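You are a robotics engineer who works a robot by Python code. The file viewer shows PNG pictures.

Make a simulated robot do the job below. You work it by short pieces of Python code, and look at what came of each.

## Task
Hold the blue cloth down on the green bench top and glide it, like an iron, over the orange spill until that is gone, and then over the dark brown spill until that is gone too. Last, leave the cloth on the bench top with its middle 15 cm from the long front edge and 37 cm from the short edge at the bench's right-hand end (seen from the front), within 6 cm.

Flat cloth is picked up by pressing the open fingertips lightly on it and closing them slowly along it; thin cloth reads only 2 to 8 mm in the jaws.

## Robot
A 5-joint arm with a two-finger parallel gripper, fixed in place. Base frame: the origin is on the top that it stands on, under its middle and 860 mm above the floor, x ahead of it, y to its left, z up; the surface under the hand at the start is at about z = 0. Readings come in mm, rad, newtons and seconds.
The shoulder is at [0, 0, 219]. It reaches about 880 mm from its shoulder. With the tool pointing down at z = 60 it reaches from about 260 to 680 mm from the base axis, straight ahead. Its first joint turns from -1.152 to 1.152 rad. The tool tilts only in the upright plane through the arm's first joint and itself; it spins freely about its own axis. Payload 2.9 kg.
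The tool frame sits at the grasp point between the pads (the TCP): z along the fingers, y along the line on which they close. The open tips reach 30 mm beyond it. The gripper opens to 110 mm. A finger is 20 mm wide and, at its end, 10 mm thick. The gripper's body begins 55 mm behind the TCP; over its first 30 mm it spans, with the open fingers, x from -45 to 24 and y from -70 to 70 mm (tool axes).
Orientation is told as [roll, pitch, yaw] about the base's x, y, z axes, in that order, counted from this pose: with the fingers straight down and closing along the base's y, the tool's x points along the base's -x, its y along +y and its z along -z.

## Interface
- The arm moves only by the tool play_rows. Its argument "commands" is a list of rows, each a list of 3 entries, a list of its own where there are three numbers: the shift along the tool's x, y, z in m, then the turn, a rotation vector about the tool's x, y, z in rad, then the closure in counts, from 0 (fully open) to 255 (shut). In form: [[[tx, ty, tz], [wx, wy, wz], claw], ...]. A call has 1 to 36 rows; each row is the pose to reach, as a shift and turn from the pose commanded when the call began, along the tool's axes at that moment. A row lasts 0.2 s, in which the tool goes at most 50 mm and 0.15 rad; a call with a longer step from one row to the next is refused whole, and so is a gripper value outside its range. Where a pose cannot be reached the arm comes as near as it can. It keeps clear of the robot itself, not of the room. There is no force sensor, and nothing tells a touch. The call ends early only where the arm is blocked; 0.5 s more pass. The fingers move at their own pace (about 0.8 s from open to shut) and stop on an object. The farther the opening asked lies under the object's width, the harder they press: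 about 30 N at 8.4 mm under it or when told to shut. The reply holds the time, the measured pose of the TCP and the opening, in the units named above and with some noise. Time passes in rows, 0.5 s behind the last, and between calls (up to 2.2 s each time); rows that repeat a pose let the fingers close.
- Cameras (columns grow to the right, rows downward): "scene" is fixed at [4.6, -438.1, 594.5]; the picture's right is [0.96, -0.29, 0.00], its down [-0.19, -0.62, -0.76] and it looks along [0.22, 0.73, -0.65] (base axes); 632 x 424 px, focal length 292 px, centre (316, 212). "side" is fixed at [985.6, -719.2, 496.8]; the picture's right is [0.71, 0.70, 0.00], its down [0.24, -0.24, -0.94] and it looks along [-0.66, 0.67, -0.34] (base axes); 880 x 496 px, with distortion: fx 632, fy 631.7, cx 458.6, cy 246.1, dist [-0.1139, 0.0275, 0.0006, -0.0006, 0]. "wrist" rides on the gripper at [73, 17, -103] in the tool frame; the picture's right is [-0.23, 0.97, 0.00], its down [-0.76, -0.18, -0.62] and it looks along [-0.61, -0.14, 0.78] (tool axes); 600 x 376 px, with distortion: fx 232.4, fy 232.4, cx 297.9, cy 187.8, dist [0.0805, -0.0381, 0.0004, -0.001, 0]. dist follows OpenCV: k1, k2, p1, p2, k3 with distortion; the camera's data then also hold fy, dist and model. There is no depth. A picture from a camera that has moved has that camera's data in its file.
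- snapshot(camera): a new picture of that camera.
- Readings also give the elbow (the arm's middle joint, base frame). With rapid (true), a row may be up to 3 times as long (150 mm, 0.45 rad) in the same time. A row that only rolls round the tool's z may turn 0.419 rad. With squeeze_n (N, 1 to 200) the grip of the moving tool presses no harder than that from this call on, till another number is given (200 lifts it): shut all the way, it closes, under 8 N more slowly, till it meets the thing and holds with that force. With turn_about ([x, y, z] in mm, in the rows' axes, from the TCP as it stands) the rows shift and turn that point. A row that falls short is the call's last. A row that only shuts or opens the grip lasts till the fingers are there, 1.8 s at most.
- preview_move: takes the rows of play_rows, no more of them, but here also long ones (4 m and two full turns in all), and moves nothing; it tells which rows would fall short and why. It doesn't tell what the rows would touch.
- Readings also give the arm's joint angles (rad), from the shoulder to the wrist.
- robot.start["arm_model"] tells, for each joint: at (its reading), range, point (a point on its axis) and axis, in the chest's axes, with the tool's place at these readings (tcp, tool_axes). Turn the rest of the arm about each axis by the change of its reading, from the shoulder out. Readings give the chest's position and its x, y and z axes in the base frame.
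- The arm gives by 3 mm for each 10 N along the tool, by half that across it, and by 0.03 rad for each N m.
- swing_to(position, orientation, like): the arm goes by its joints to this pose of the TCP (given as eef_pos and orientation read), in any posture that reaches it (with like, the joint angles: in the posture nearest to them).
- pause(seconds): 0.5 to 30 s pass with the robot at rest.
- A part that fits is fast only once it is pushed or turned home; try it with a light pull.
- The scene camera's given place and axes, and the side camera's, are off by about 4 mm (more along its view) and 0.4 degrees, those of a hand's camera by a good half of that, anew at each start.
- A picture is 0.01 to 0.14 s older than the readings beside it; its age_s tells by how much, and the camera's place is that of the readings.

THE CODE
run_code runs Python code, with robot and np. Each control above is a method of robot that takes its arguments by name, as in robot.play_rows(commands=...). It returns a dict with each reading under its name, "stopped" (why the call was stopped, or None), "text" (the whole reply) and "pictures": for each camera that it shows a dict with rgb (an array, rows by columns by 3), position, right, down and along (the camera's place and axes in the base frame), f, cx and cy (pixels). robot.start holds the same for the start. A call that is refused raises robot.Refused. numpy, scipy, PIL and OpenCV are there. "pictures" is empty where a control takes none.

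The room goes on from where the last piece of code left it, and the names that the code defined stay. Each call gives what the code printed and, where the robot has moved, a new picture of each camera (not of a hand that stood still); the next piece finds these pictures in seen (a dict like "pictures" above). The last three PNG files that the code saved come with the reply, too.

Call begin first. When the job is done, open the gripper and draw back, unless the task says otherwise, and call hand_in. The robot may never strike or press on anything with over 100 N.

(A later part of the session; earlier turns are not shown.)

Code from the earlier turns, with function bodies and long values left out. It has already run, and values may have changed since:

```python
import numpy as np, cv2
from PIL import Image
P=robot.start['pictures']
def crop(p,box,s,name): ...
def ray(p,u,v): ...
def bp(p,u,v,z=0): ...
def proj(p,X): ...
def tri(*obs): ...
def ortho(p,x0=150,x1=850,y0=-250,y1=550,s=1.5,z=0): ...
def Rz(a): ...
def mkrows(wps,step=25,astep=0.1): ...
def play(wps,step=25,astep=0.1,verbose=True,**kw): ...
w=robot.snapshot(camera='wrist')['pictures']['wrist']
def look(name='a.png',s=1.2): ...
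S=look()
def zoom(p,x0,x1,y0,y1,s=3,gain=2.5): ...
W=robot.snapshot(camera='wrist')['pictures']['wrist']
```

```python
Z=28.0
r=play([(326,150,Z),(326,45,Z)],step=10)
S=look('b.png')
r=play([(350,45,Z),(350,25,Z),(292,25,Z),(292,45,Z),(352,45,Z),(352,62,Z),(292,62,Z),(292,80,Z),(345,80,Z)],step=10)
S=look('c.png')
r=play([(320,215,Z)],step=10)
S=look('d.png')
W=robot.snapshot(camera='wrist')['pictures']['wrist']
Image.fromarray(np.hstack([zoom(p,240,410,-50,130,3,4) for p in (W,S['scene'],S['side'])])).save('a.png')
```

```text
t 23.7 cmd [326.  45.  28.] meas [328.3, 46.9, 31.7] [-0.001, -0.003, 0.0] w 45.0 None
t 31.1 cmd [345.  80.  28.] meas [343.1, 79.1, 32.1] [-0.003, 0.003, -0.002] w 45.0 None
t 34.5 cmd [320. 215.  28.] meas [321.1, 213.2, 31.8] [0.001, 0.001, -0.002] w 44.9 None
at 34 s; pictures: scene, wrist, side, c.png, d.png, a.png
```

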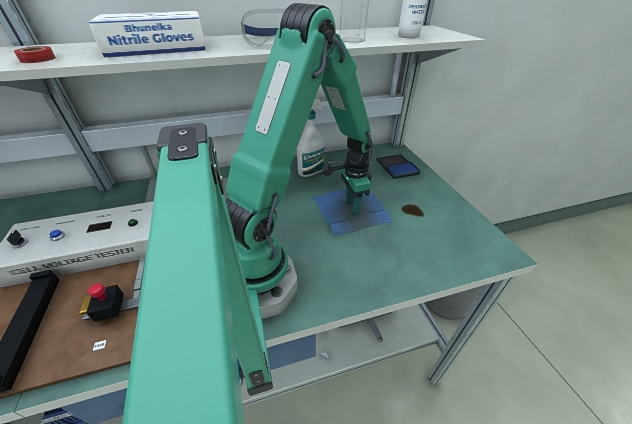

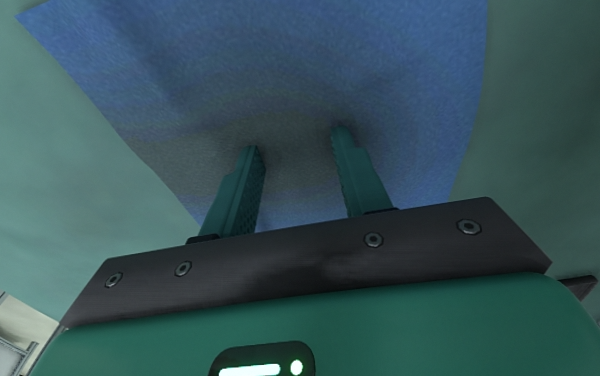

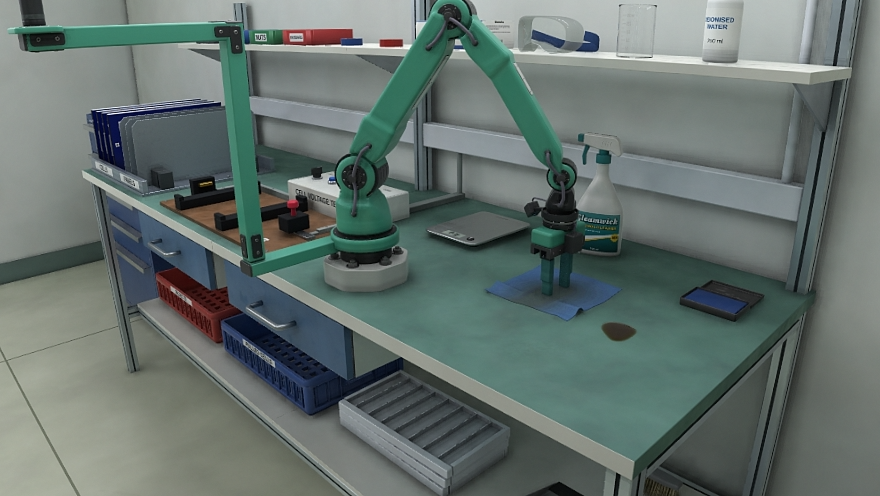

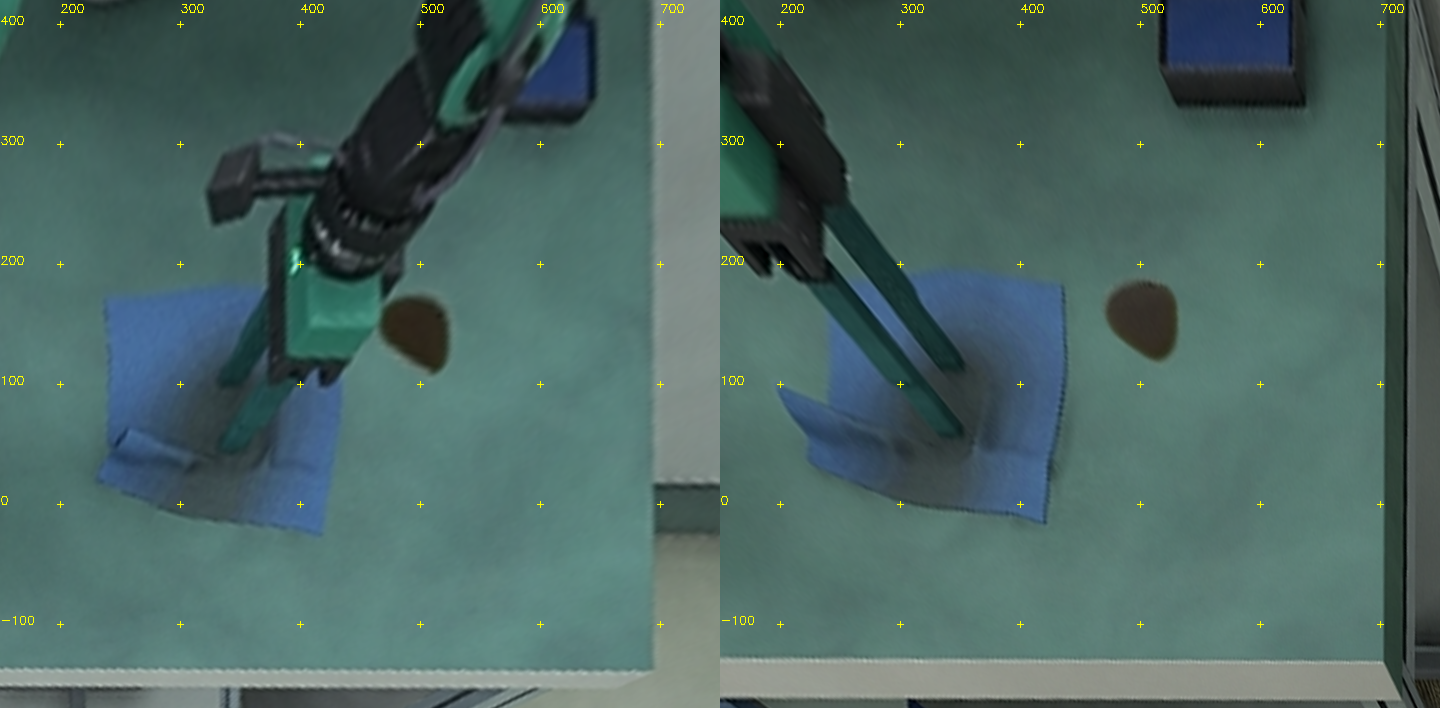

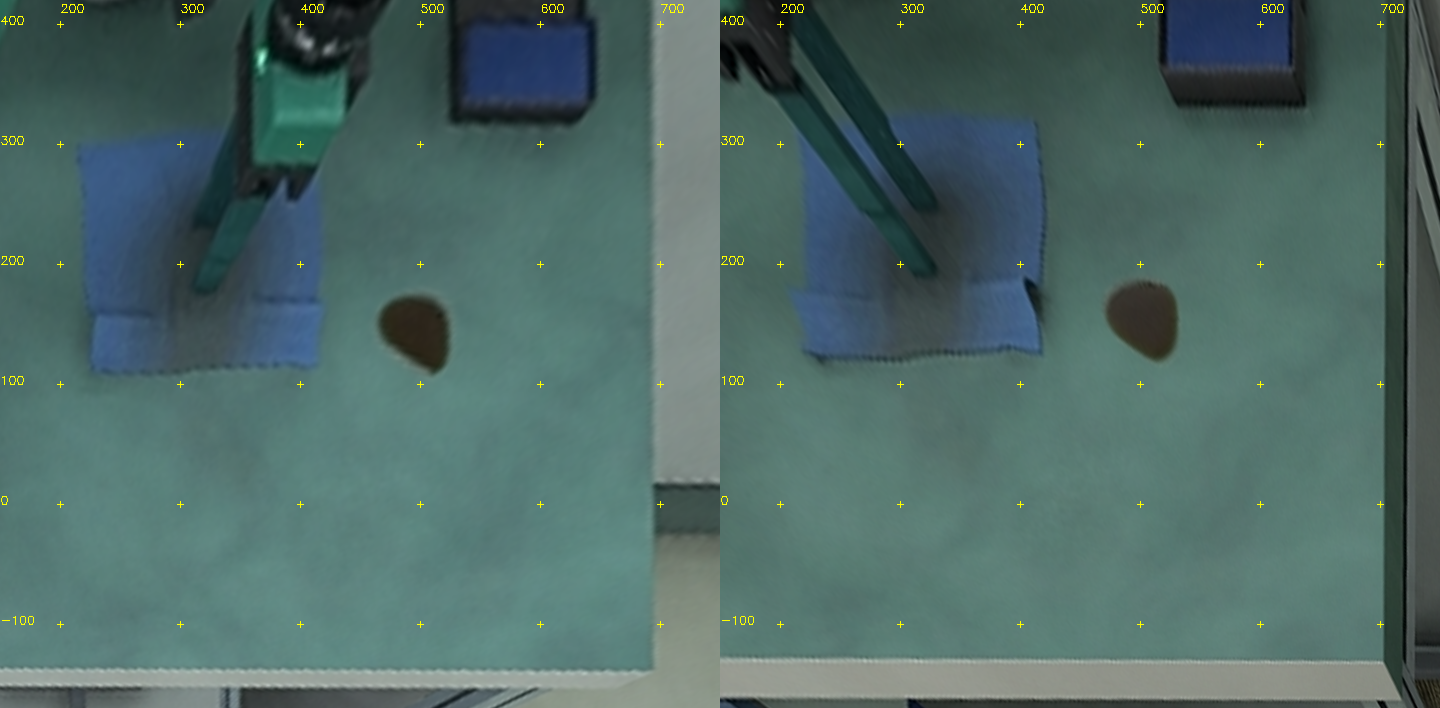

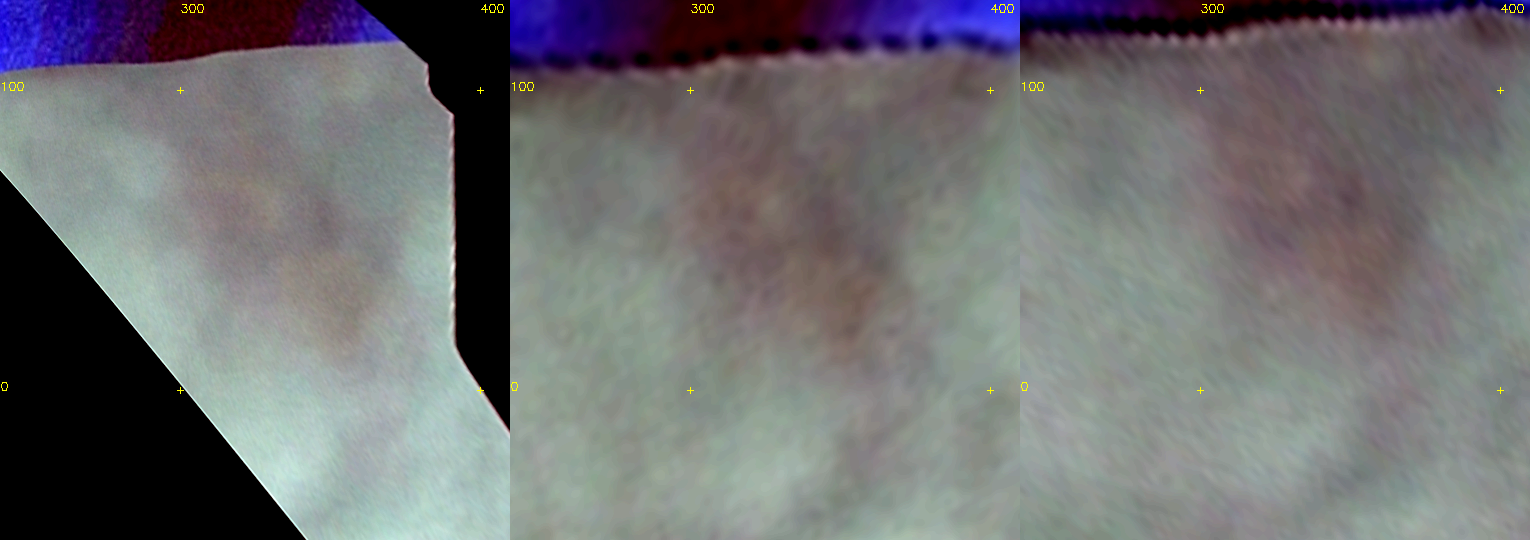

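```python
from scipy.ndimage import gaussian_filter
def chroma(p,x0,x1,y0,y1,s=2,ref=None):
    xs=np.arange(x0,x1,1/s);ys=np.arange(y1,y0,-1/s)
    X,Y=np.meshgrid(xs,ys);uv=proj(p,np.stack([X.ravel(),Y.ravel(),np.zeros(X.size)],1)).astype('f4').reshape(*X.shape,2)
    im=cv2.remap(p['rgb'].astype('f4'),uv[...,0]-.5,uv[...,1]-.5,cv2.INTER_LINEAR)+1
    im=gaussian_filter(im,(2*s,2*s,0))
    return np.log(im[...,0]/im[...,1]),np.log(im[...,0]/im[...,2])
def cmap(ps,box,name,rng=0.12,s=2):
    out=[]
    for p in ps:
        a,b=chroma(p,*box,s=s); c=(a+b)/2; c=c-np.median(c)
        im=cv2.applyColorMap(np.clip(c/rng*128+128,0,255).astype('u1'),cv2.COLORMAP_JET)[...,::-1].copy()
        x0,x1,y0,y1=box
        for x in range(int(np.ceil(x0/50))*50,x1,50):
            cv2.putText(im,str(x),(int((x-x0)*s),12),0,.35,(0,0,0),1)
            for y in range(int(np.ceil(y0/50))*50,y1,50): cv2.drawMarker(im,(int((x-x0)*s),int((y1-y)*s)),(0,0,0),cv2.MARKER_CROSS,5,1)
        for y in range(int(np.ceil(y0/50))*50,y1,50): cv2.putText(im,str(y),(0,int((y1-y)*s)),0,.35,(0,0,0),1)
        out.append(im)
    Image.fromarray(np.hstack(out)).save(name)
cmap([W,S['scene'],S['side']],(220,460,-100,130),'a.png')
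cmap([w,P['scene'],P['side']],(220,460,-100,130),'b.png')
Image.fromarray(np.hstack([zoom(p,420,580,70,230,3,1.5) for p in (P['side'],S['side'],S['scene'])])).save('c.png')
```

```text
at 34 s; pictures: a.png, b.png, c.png
```

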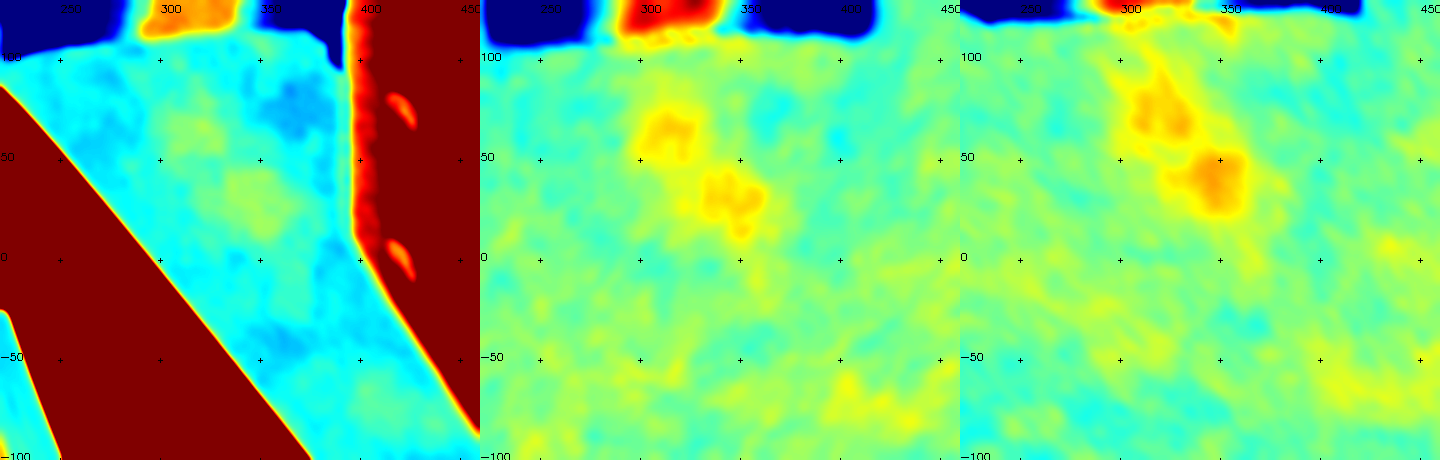

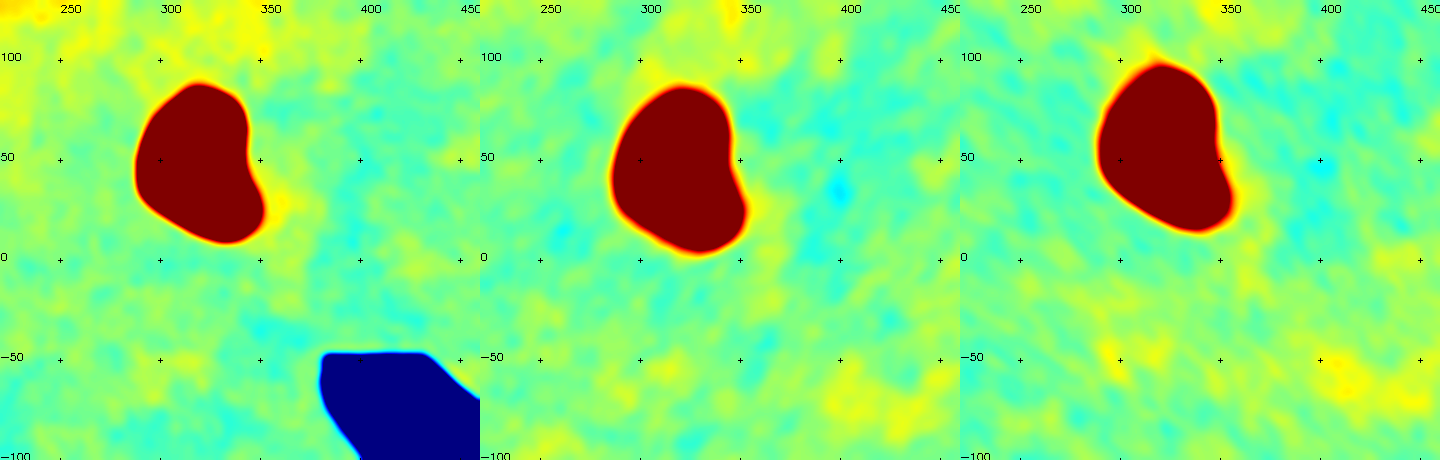

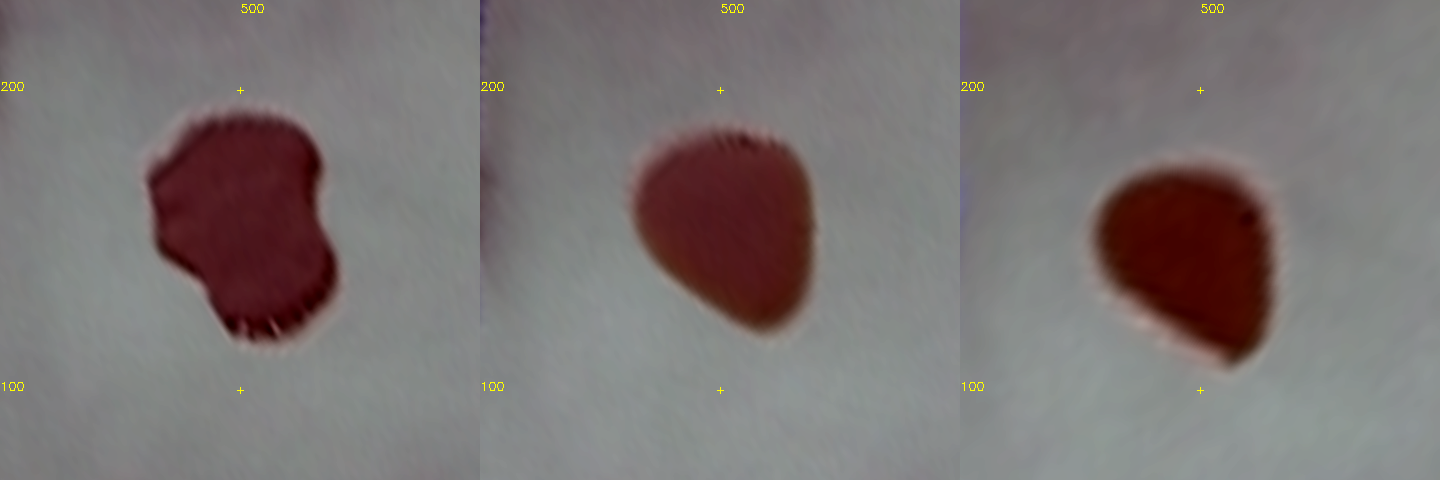

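```python
r=play([(320,214,40)],step=6)
r=play([(320,214,40,0,20),(320,214,40,0,20),(320,214,40,0,20)])
r=play([(320,214,34),(320,214,Z),(320,214,Z)],step=4)
r=play([(318,110,Z),(318,-10,Z)],step=10)
S=look('b.png')
r=play([(346,-20,Z),(346,110,Z),(332,110,Z),(332,-15,Z),(302,-15,Z),(302,110,Z)],step=10)
S=look('c.png')
r=play([(320,235,Z)],step=10)
S=look('d.png')
W=robot.snapshot(camera='wrist')['pictures']['wrist']
cmap([S['scene'],S['side']],(220,460,-100,130),'a.png')
```

```text
t 35.5 cmd [320. 214.  40.] meas [320.5, 214.5, 38.8] [0.001, 0.002, -0.002] w 45.0 None
t 36.7 cmd [320. 214.  40.] meas [320.5, 214.5, 39.0] [0.001, 0.002, -0.002] w 101.2 None
t 37.9 cmd [320. 214.  28.] meas [319.7, 214.1, 30.9] [0.001, -0.001, -0.002] w 101.2 None
t 43.1 cmd [318. -10.  28.] meas [318.6, -9.8, 32.0] [0.001, -0.001, -0.002] w 101.1 None
t 50.7 cmd [302.    4.2  28. ] meas [302.5, 3.5, 29.6] [-0.002, -0.005, -0.002] w 101.2 None
t 53.4 cmd [302. 110.  28.] meas [303.5, 107.9, 31.8] [0.001, -0.002, 0.0] w 101.2 None
t 56.5 cmd [320. 235.  28.] meas [319.5, 234.3, 30.2] [0.001, -0.002, 0.0] w 101.1 None
at 57 s; pictures: scene, wrist, side, c.png, d.png, a.png
```

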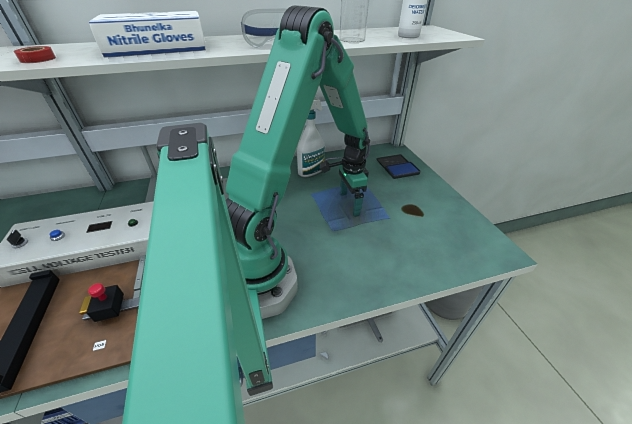

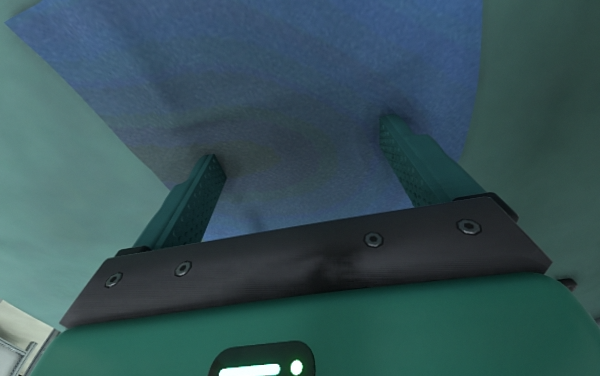

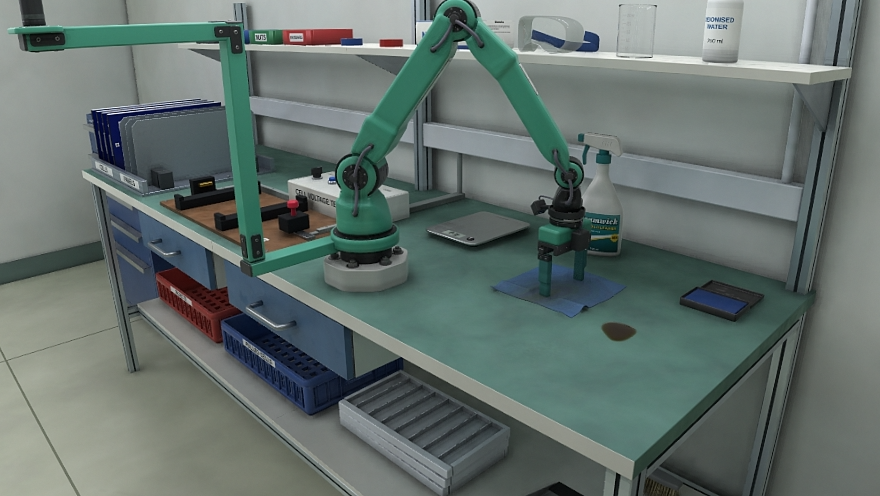

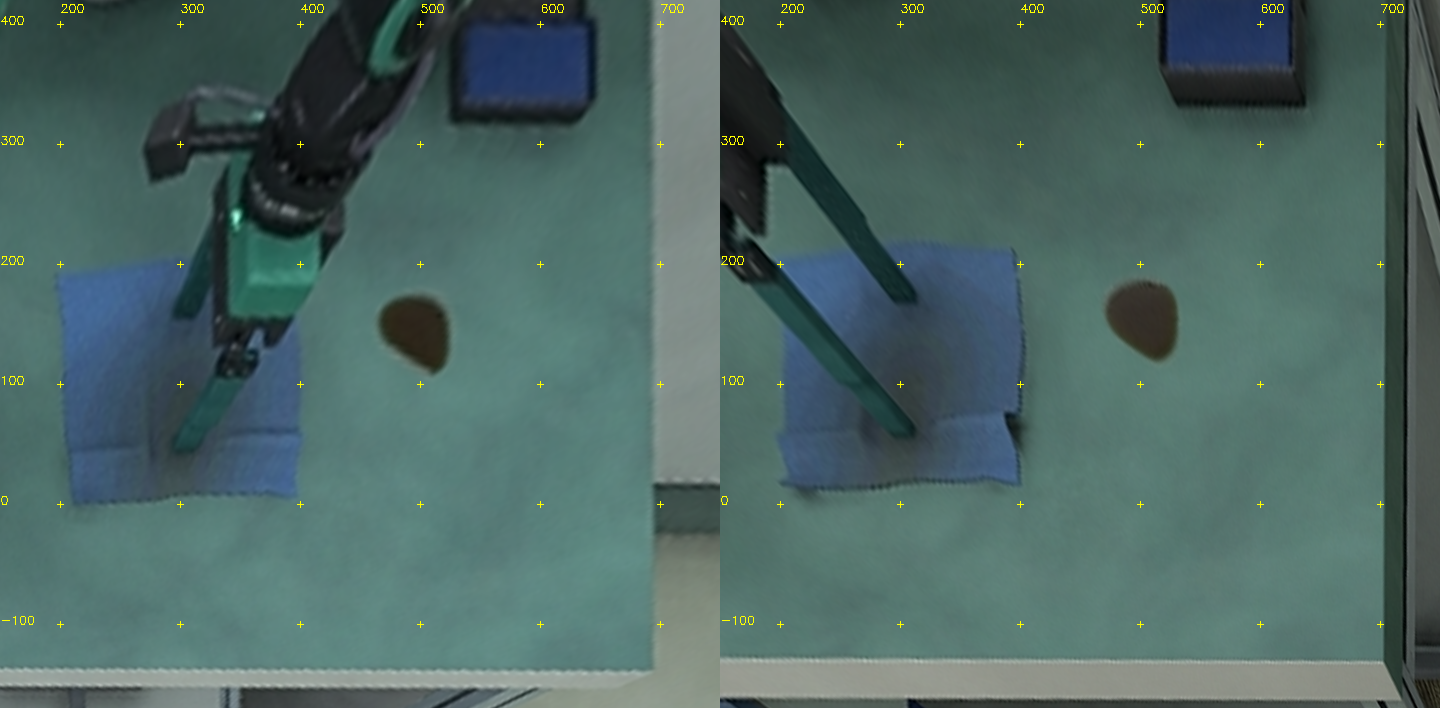

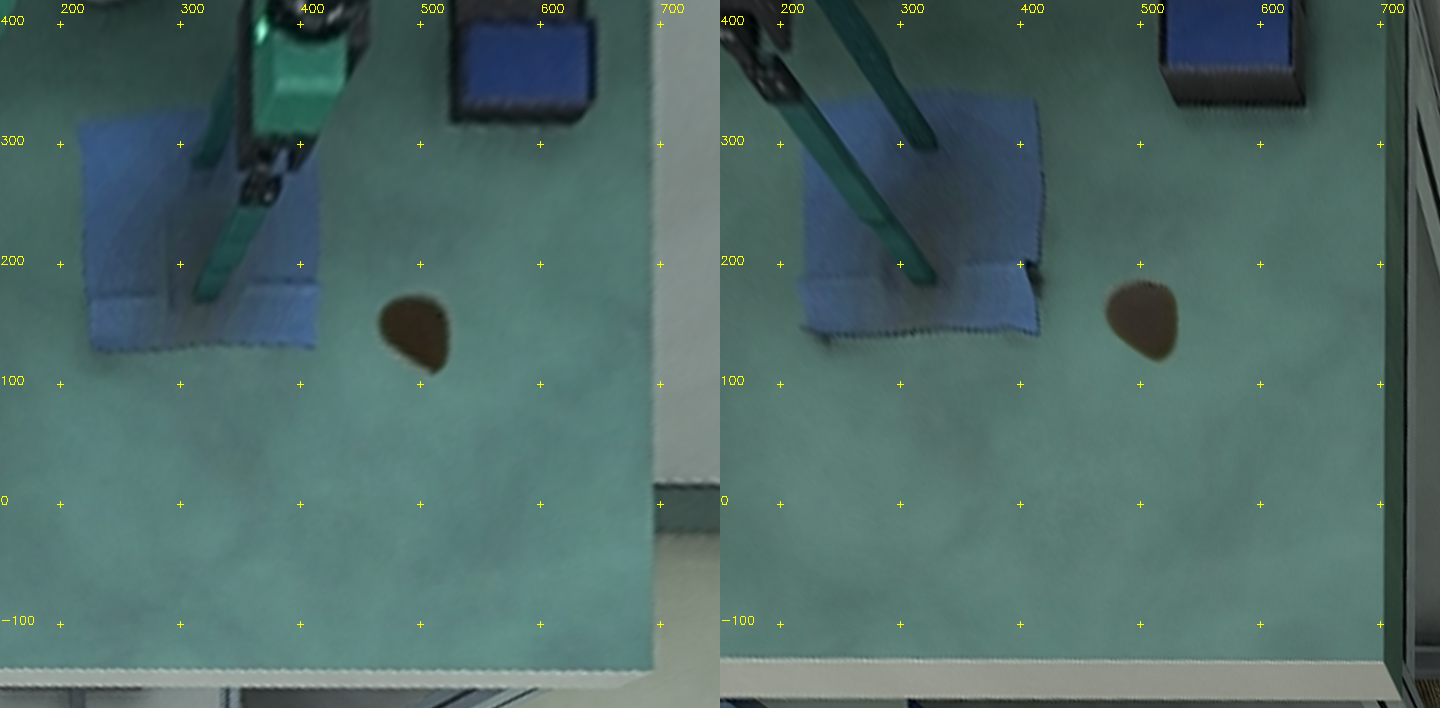

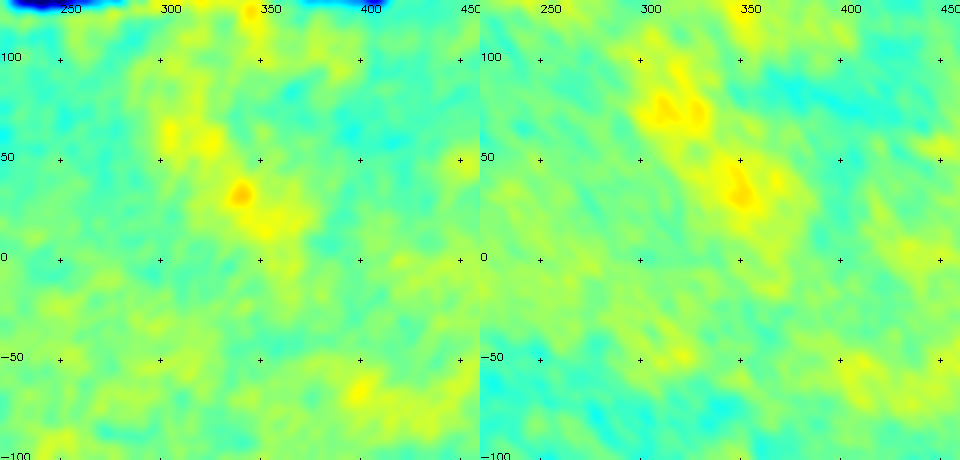

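```python
def avg(cams=('scene','side'),n=6):
    out={}
    for k in cams:
        ps=[robot.snapshot(camera=k)['pictures'][k] for _ in range(n)]
        p=dict(ps[0]); p['rgb']=np.mean([q['rgb'] for q in ps],0).round().astype('u1'); out[k]=p
    return out
A1=avg()
r=play([(314,110,Z),(314,-15,Z),(344,-15,Z),(344,100,Z),(322,115,Z),(322,-15,Z),(306,-15,Z),(306,110,Z),(320,235,Z)],step=10)
A2=avg()
cmap([A1['scene'],A2['scene'],A1['side'],A2['side']],(240,440,-100,130),'a.png',rng=0.08)
Image.fromarray(np.hstack([zoom(p,240,440,-100,130,2,4) for p in (A1['scene'],A2['scene'],A1['side'],A2['side'])])).save('b.png')
```

```text
t 64.2 cmd [344.   52.1  28. ] meas [344.5, 50.4, 30.9] [0.001, -0.002, 0.0] w 101.2 None
t 72.0 cmd [306. 110.  28.] meas [304.8, 108.3, 30.7] [0.001, -0.002, 0.0] w 101.2 None
t 75.1 cmd [320. 235.  28.] meas [321.3, 233.3, 32.2] [0.001, -0.002, -0.002] w 101.1 None
at 75 s; pictures: scene, wrist, side, a.png, b.png
```

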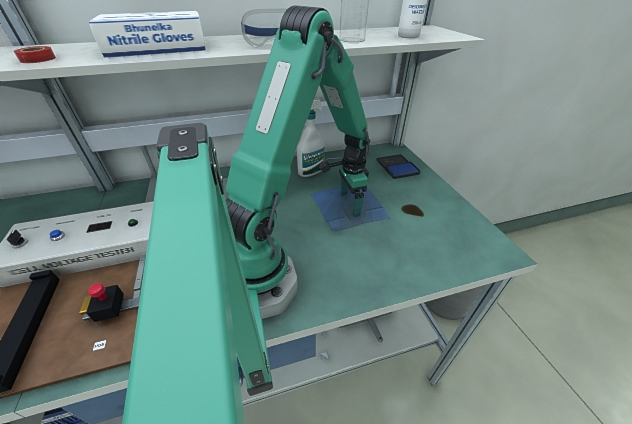

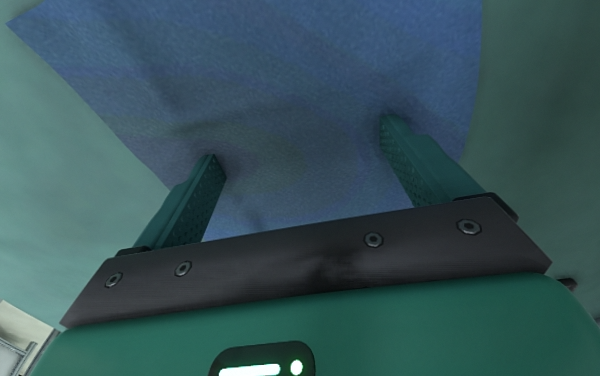

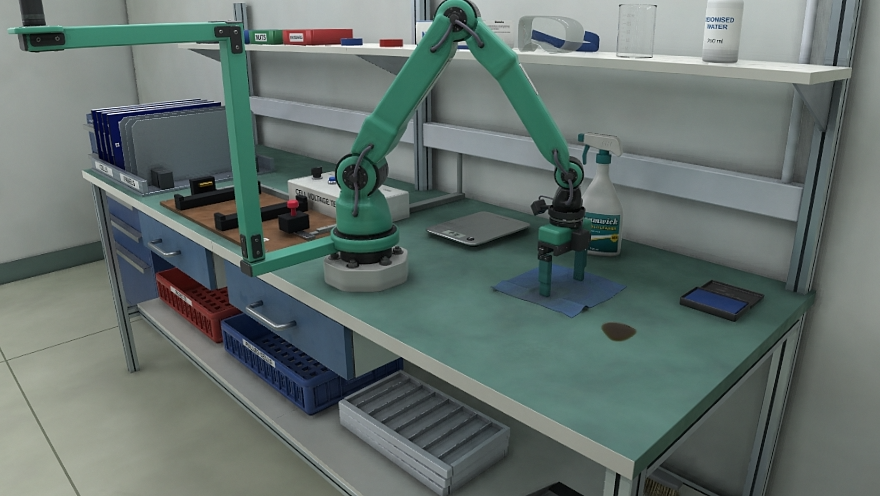

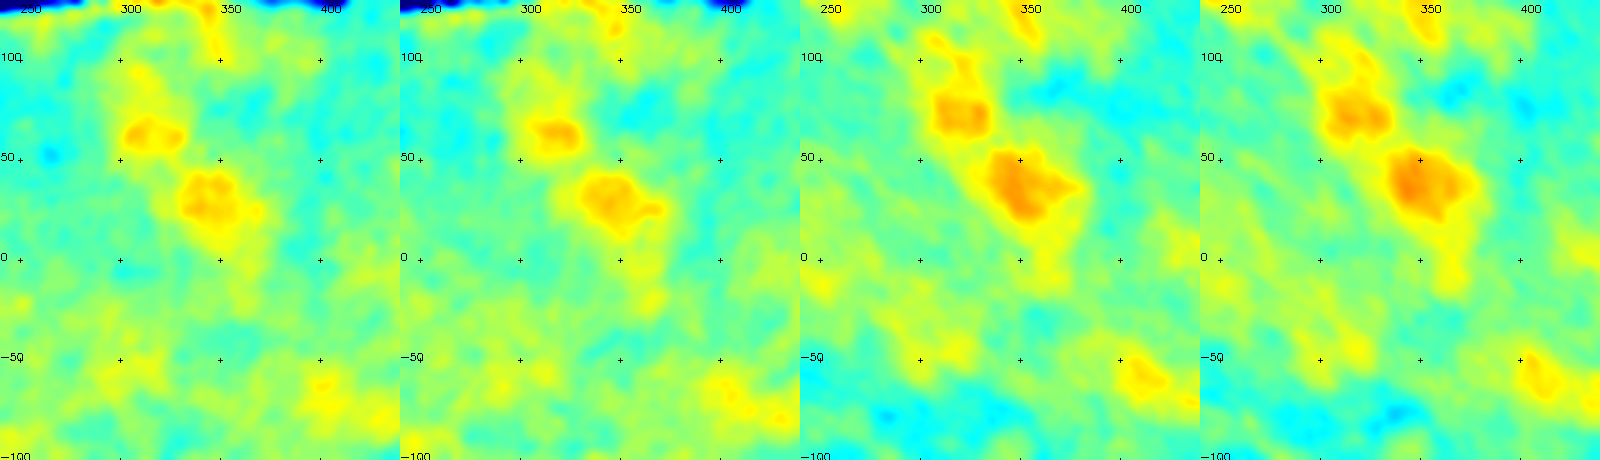

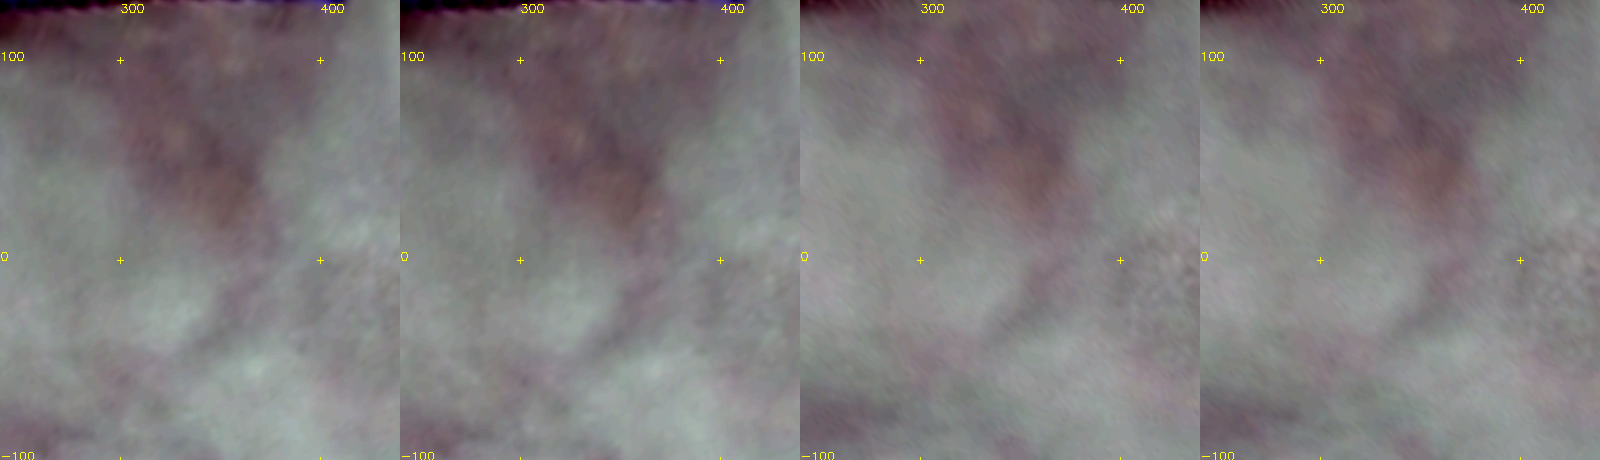

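```python
r=play([(320,150,Z)],step=10)
r=play([(320,150,55)],step=8)
r=play([(320,150,55,np.pi/2)],astep=0.14)
r=play([(320,148,36),(320,148,Z),(320,148,Z)],step=5)
S=look()
```

```text
t 77.4 cmd [320. 150.  28.] meas [321.5, 151.1, 30.9] [0.001, -0.004, 0.0] w 100.9 None
t 78.6 cmd [320. 150.  55.] meas [319.2, 150.4, 55.6] [0.001, 0.0, 0.0] w 101.2 None
t 81.6 cmd [320. 150.  55.] meas [321.5, 150.1, 55.6] [-0.001, 0.0, 1.571] w 101.2 None
t 83.1 cmd [320. 148.  28.] meas [321.8, 147.5, 30.4] [-0.001, 0.0, 1.571] w 101.1 None
at 83 s; pictures: scene, wrist, side, a.png
```

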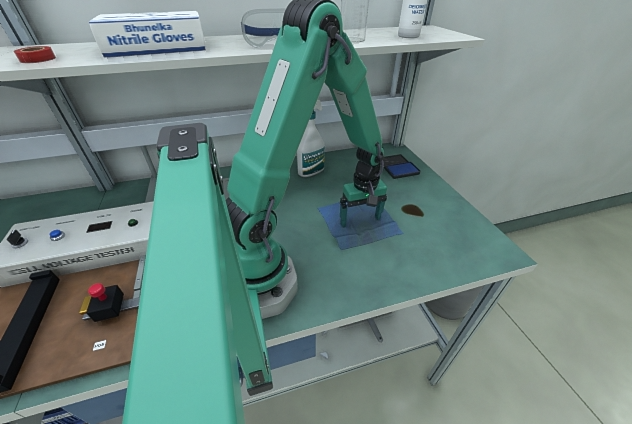

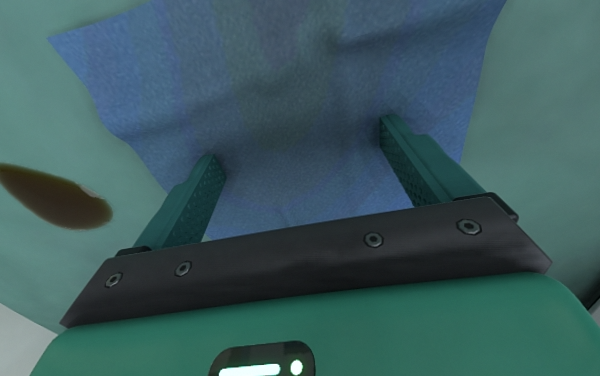

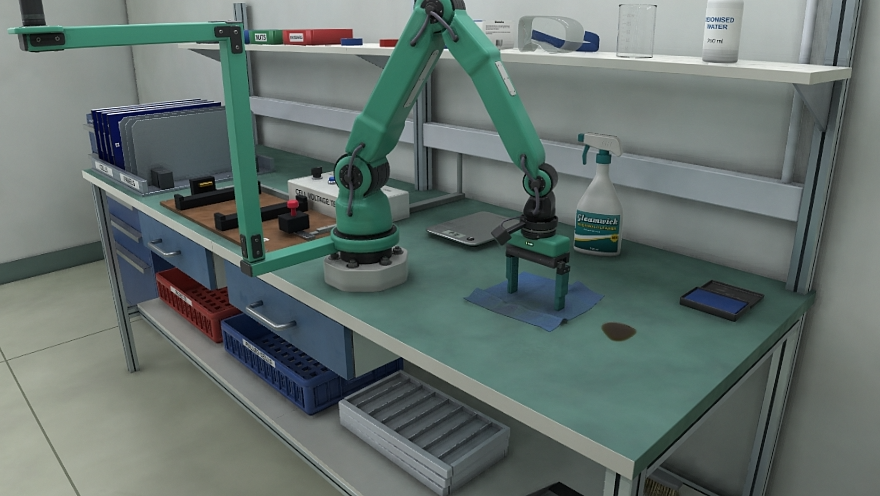

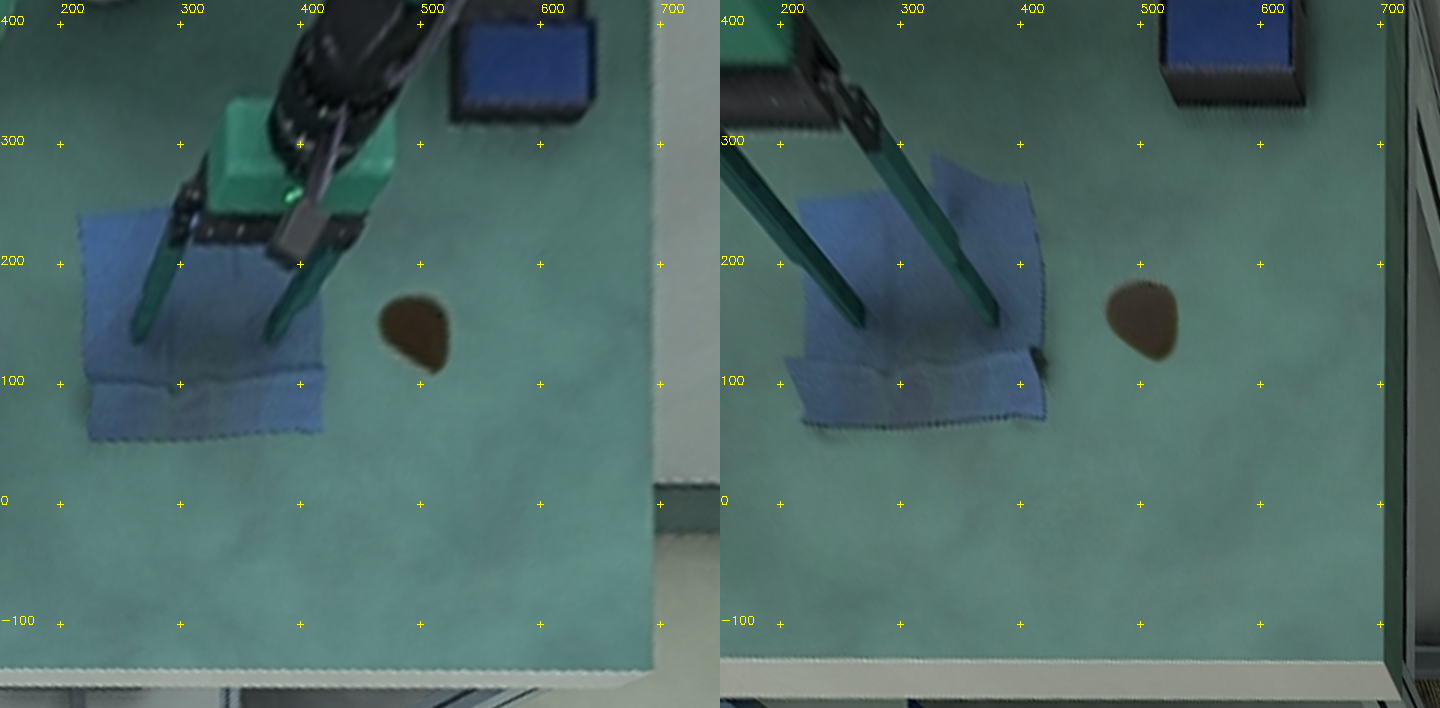

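```python
r=play([(440,148,Z)],step=10)
S=look('b.png')
r=play([(550,148,Z)],step=8)
S=look('c.png')
r=play([(335,148,Z)],step=10)
S=look('a.png')
```

```text
t 86.1 cmd [440. 148.  28.] meas [439.4, 147.8, 32.8] [-0.001, 0.0, 1.571] w 100.7 None
t 89.5 cmd [550. 148.  28.] meas [550.5, 147.4, 31.5] [-0.001, 0.0, 1.571] w 100.7 None
t 94.3 cmd [335. 148.  28.] meas [337.8, 148.4, 30.3] [-0.003, 0.0, 1.569] w 100.8 None
at 94 s; pictures: scene, wrist, side, b.png, c.png, a.png
```

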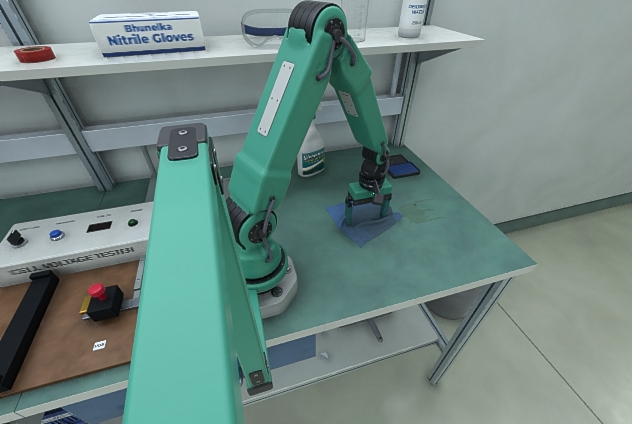

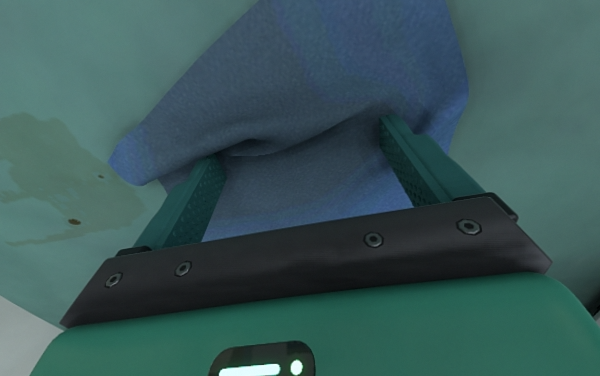

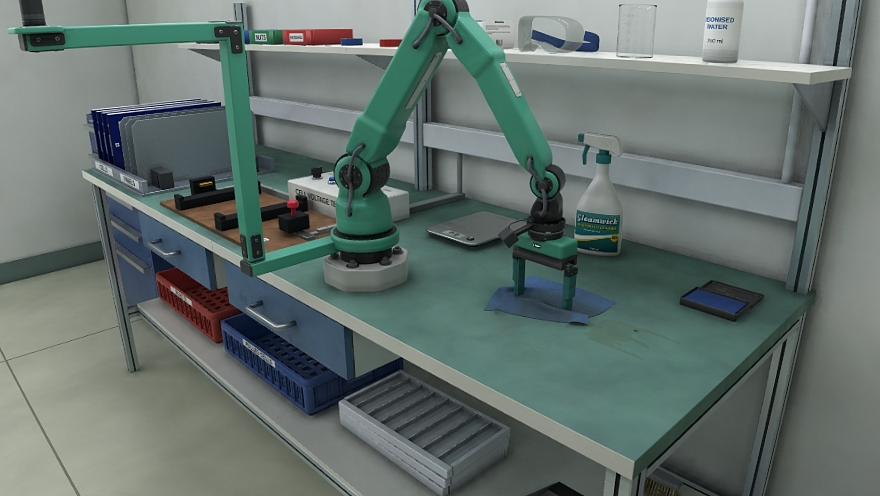

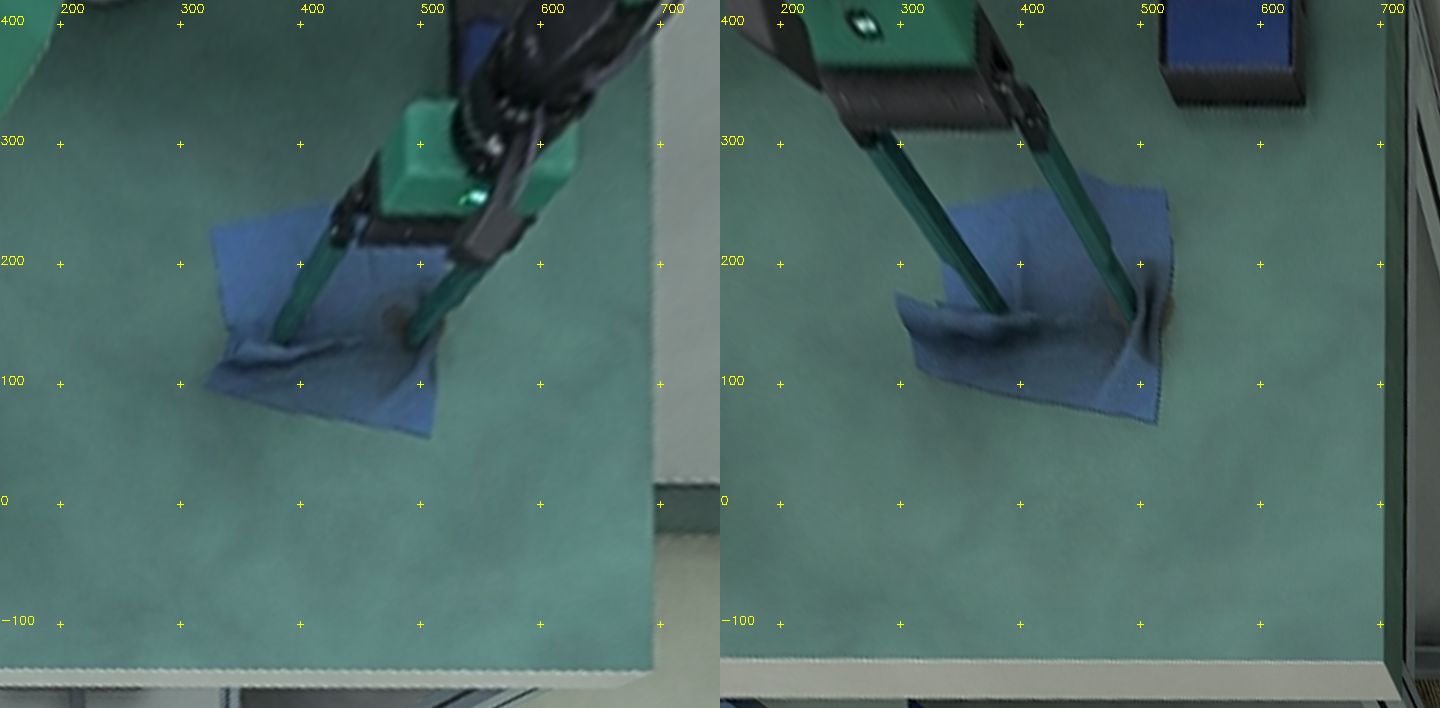

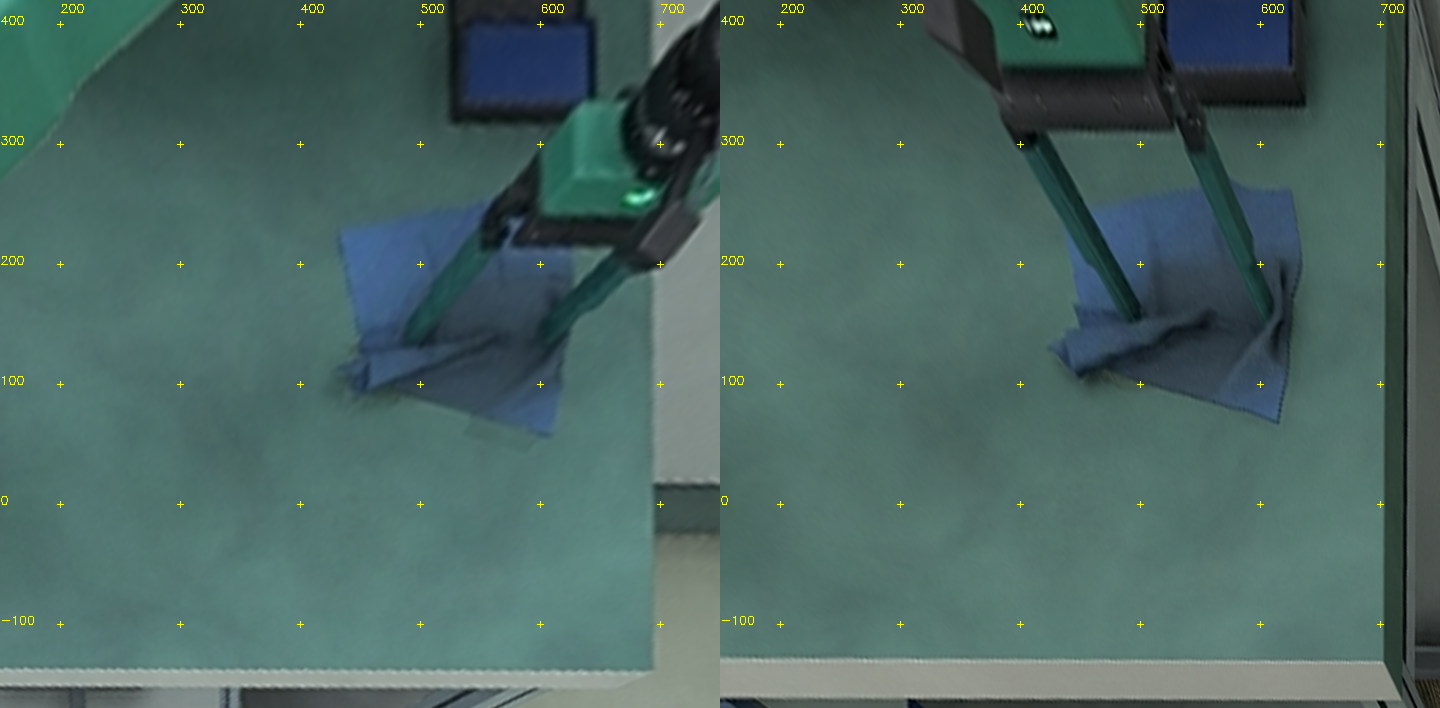

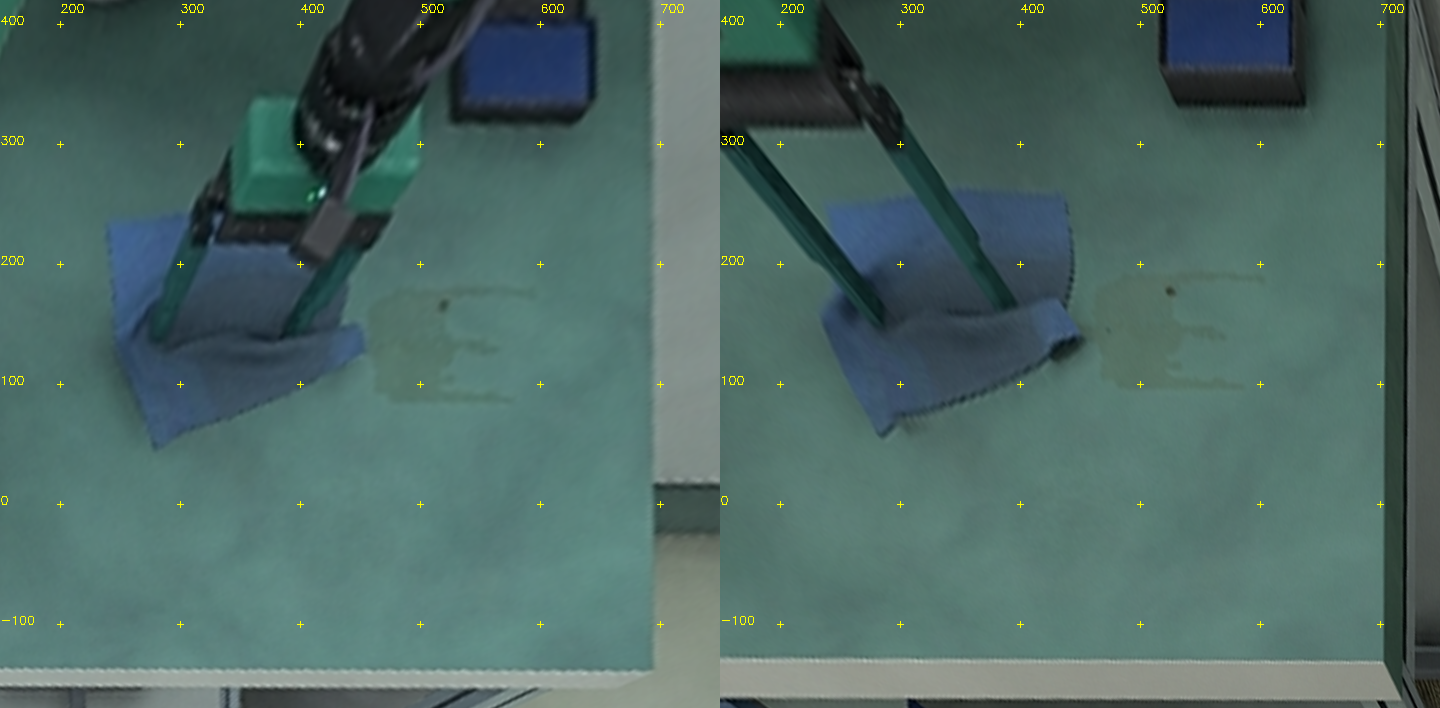

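```python
r=play([(335,225,Z)],step=8)
S=look('a.png')
crop(S['side'],(440,220,720,380),4,'b.png')
```

```text
t 96.8 cmd [335. 225.  28.] meas [336.3, 224.1, 32.4] [-0.001, 0.0, 1.569] w 101.1 None
at 97 s; pictures: scene, wrist, side, a.png, b.png
```

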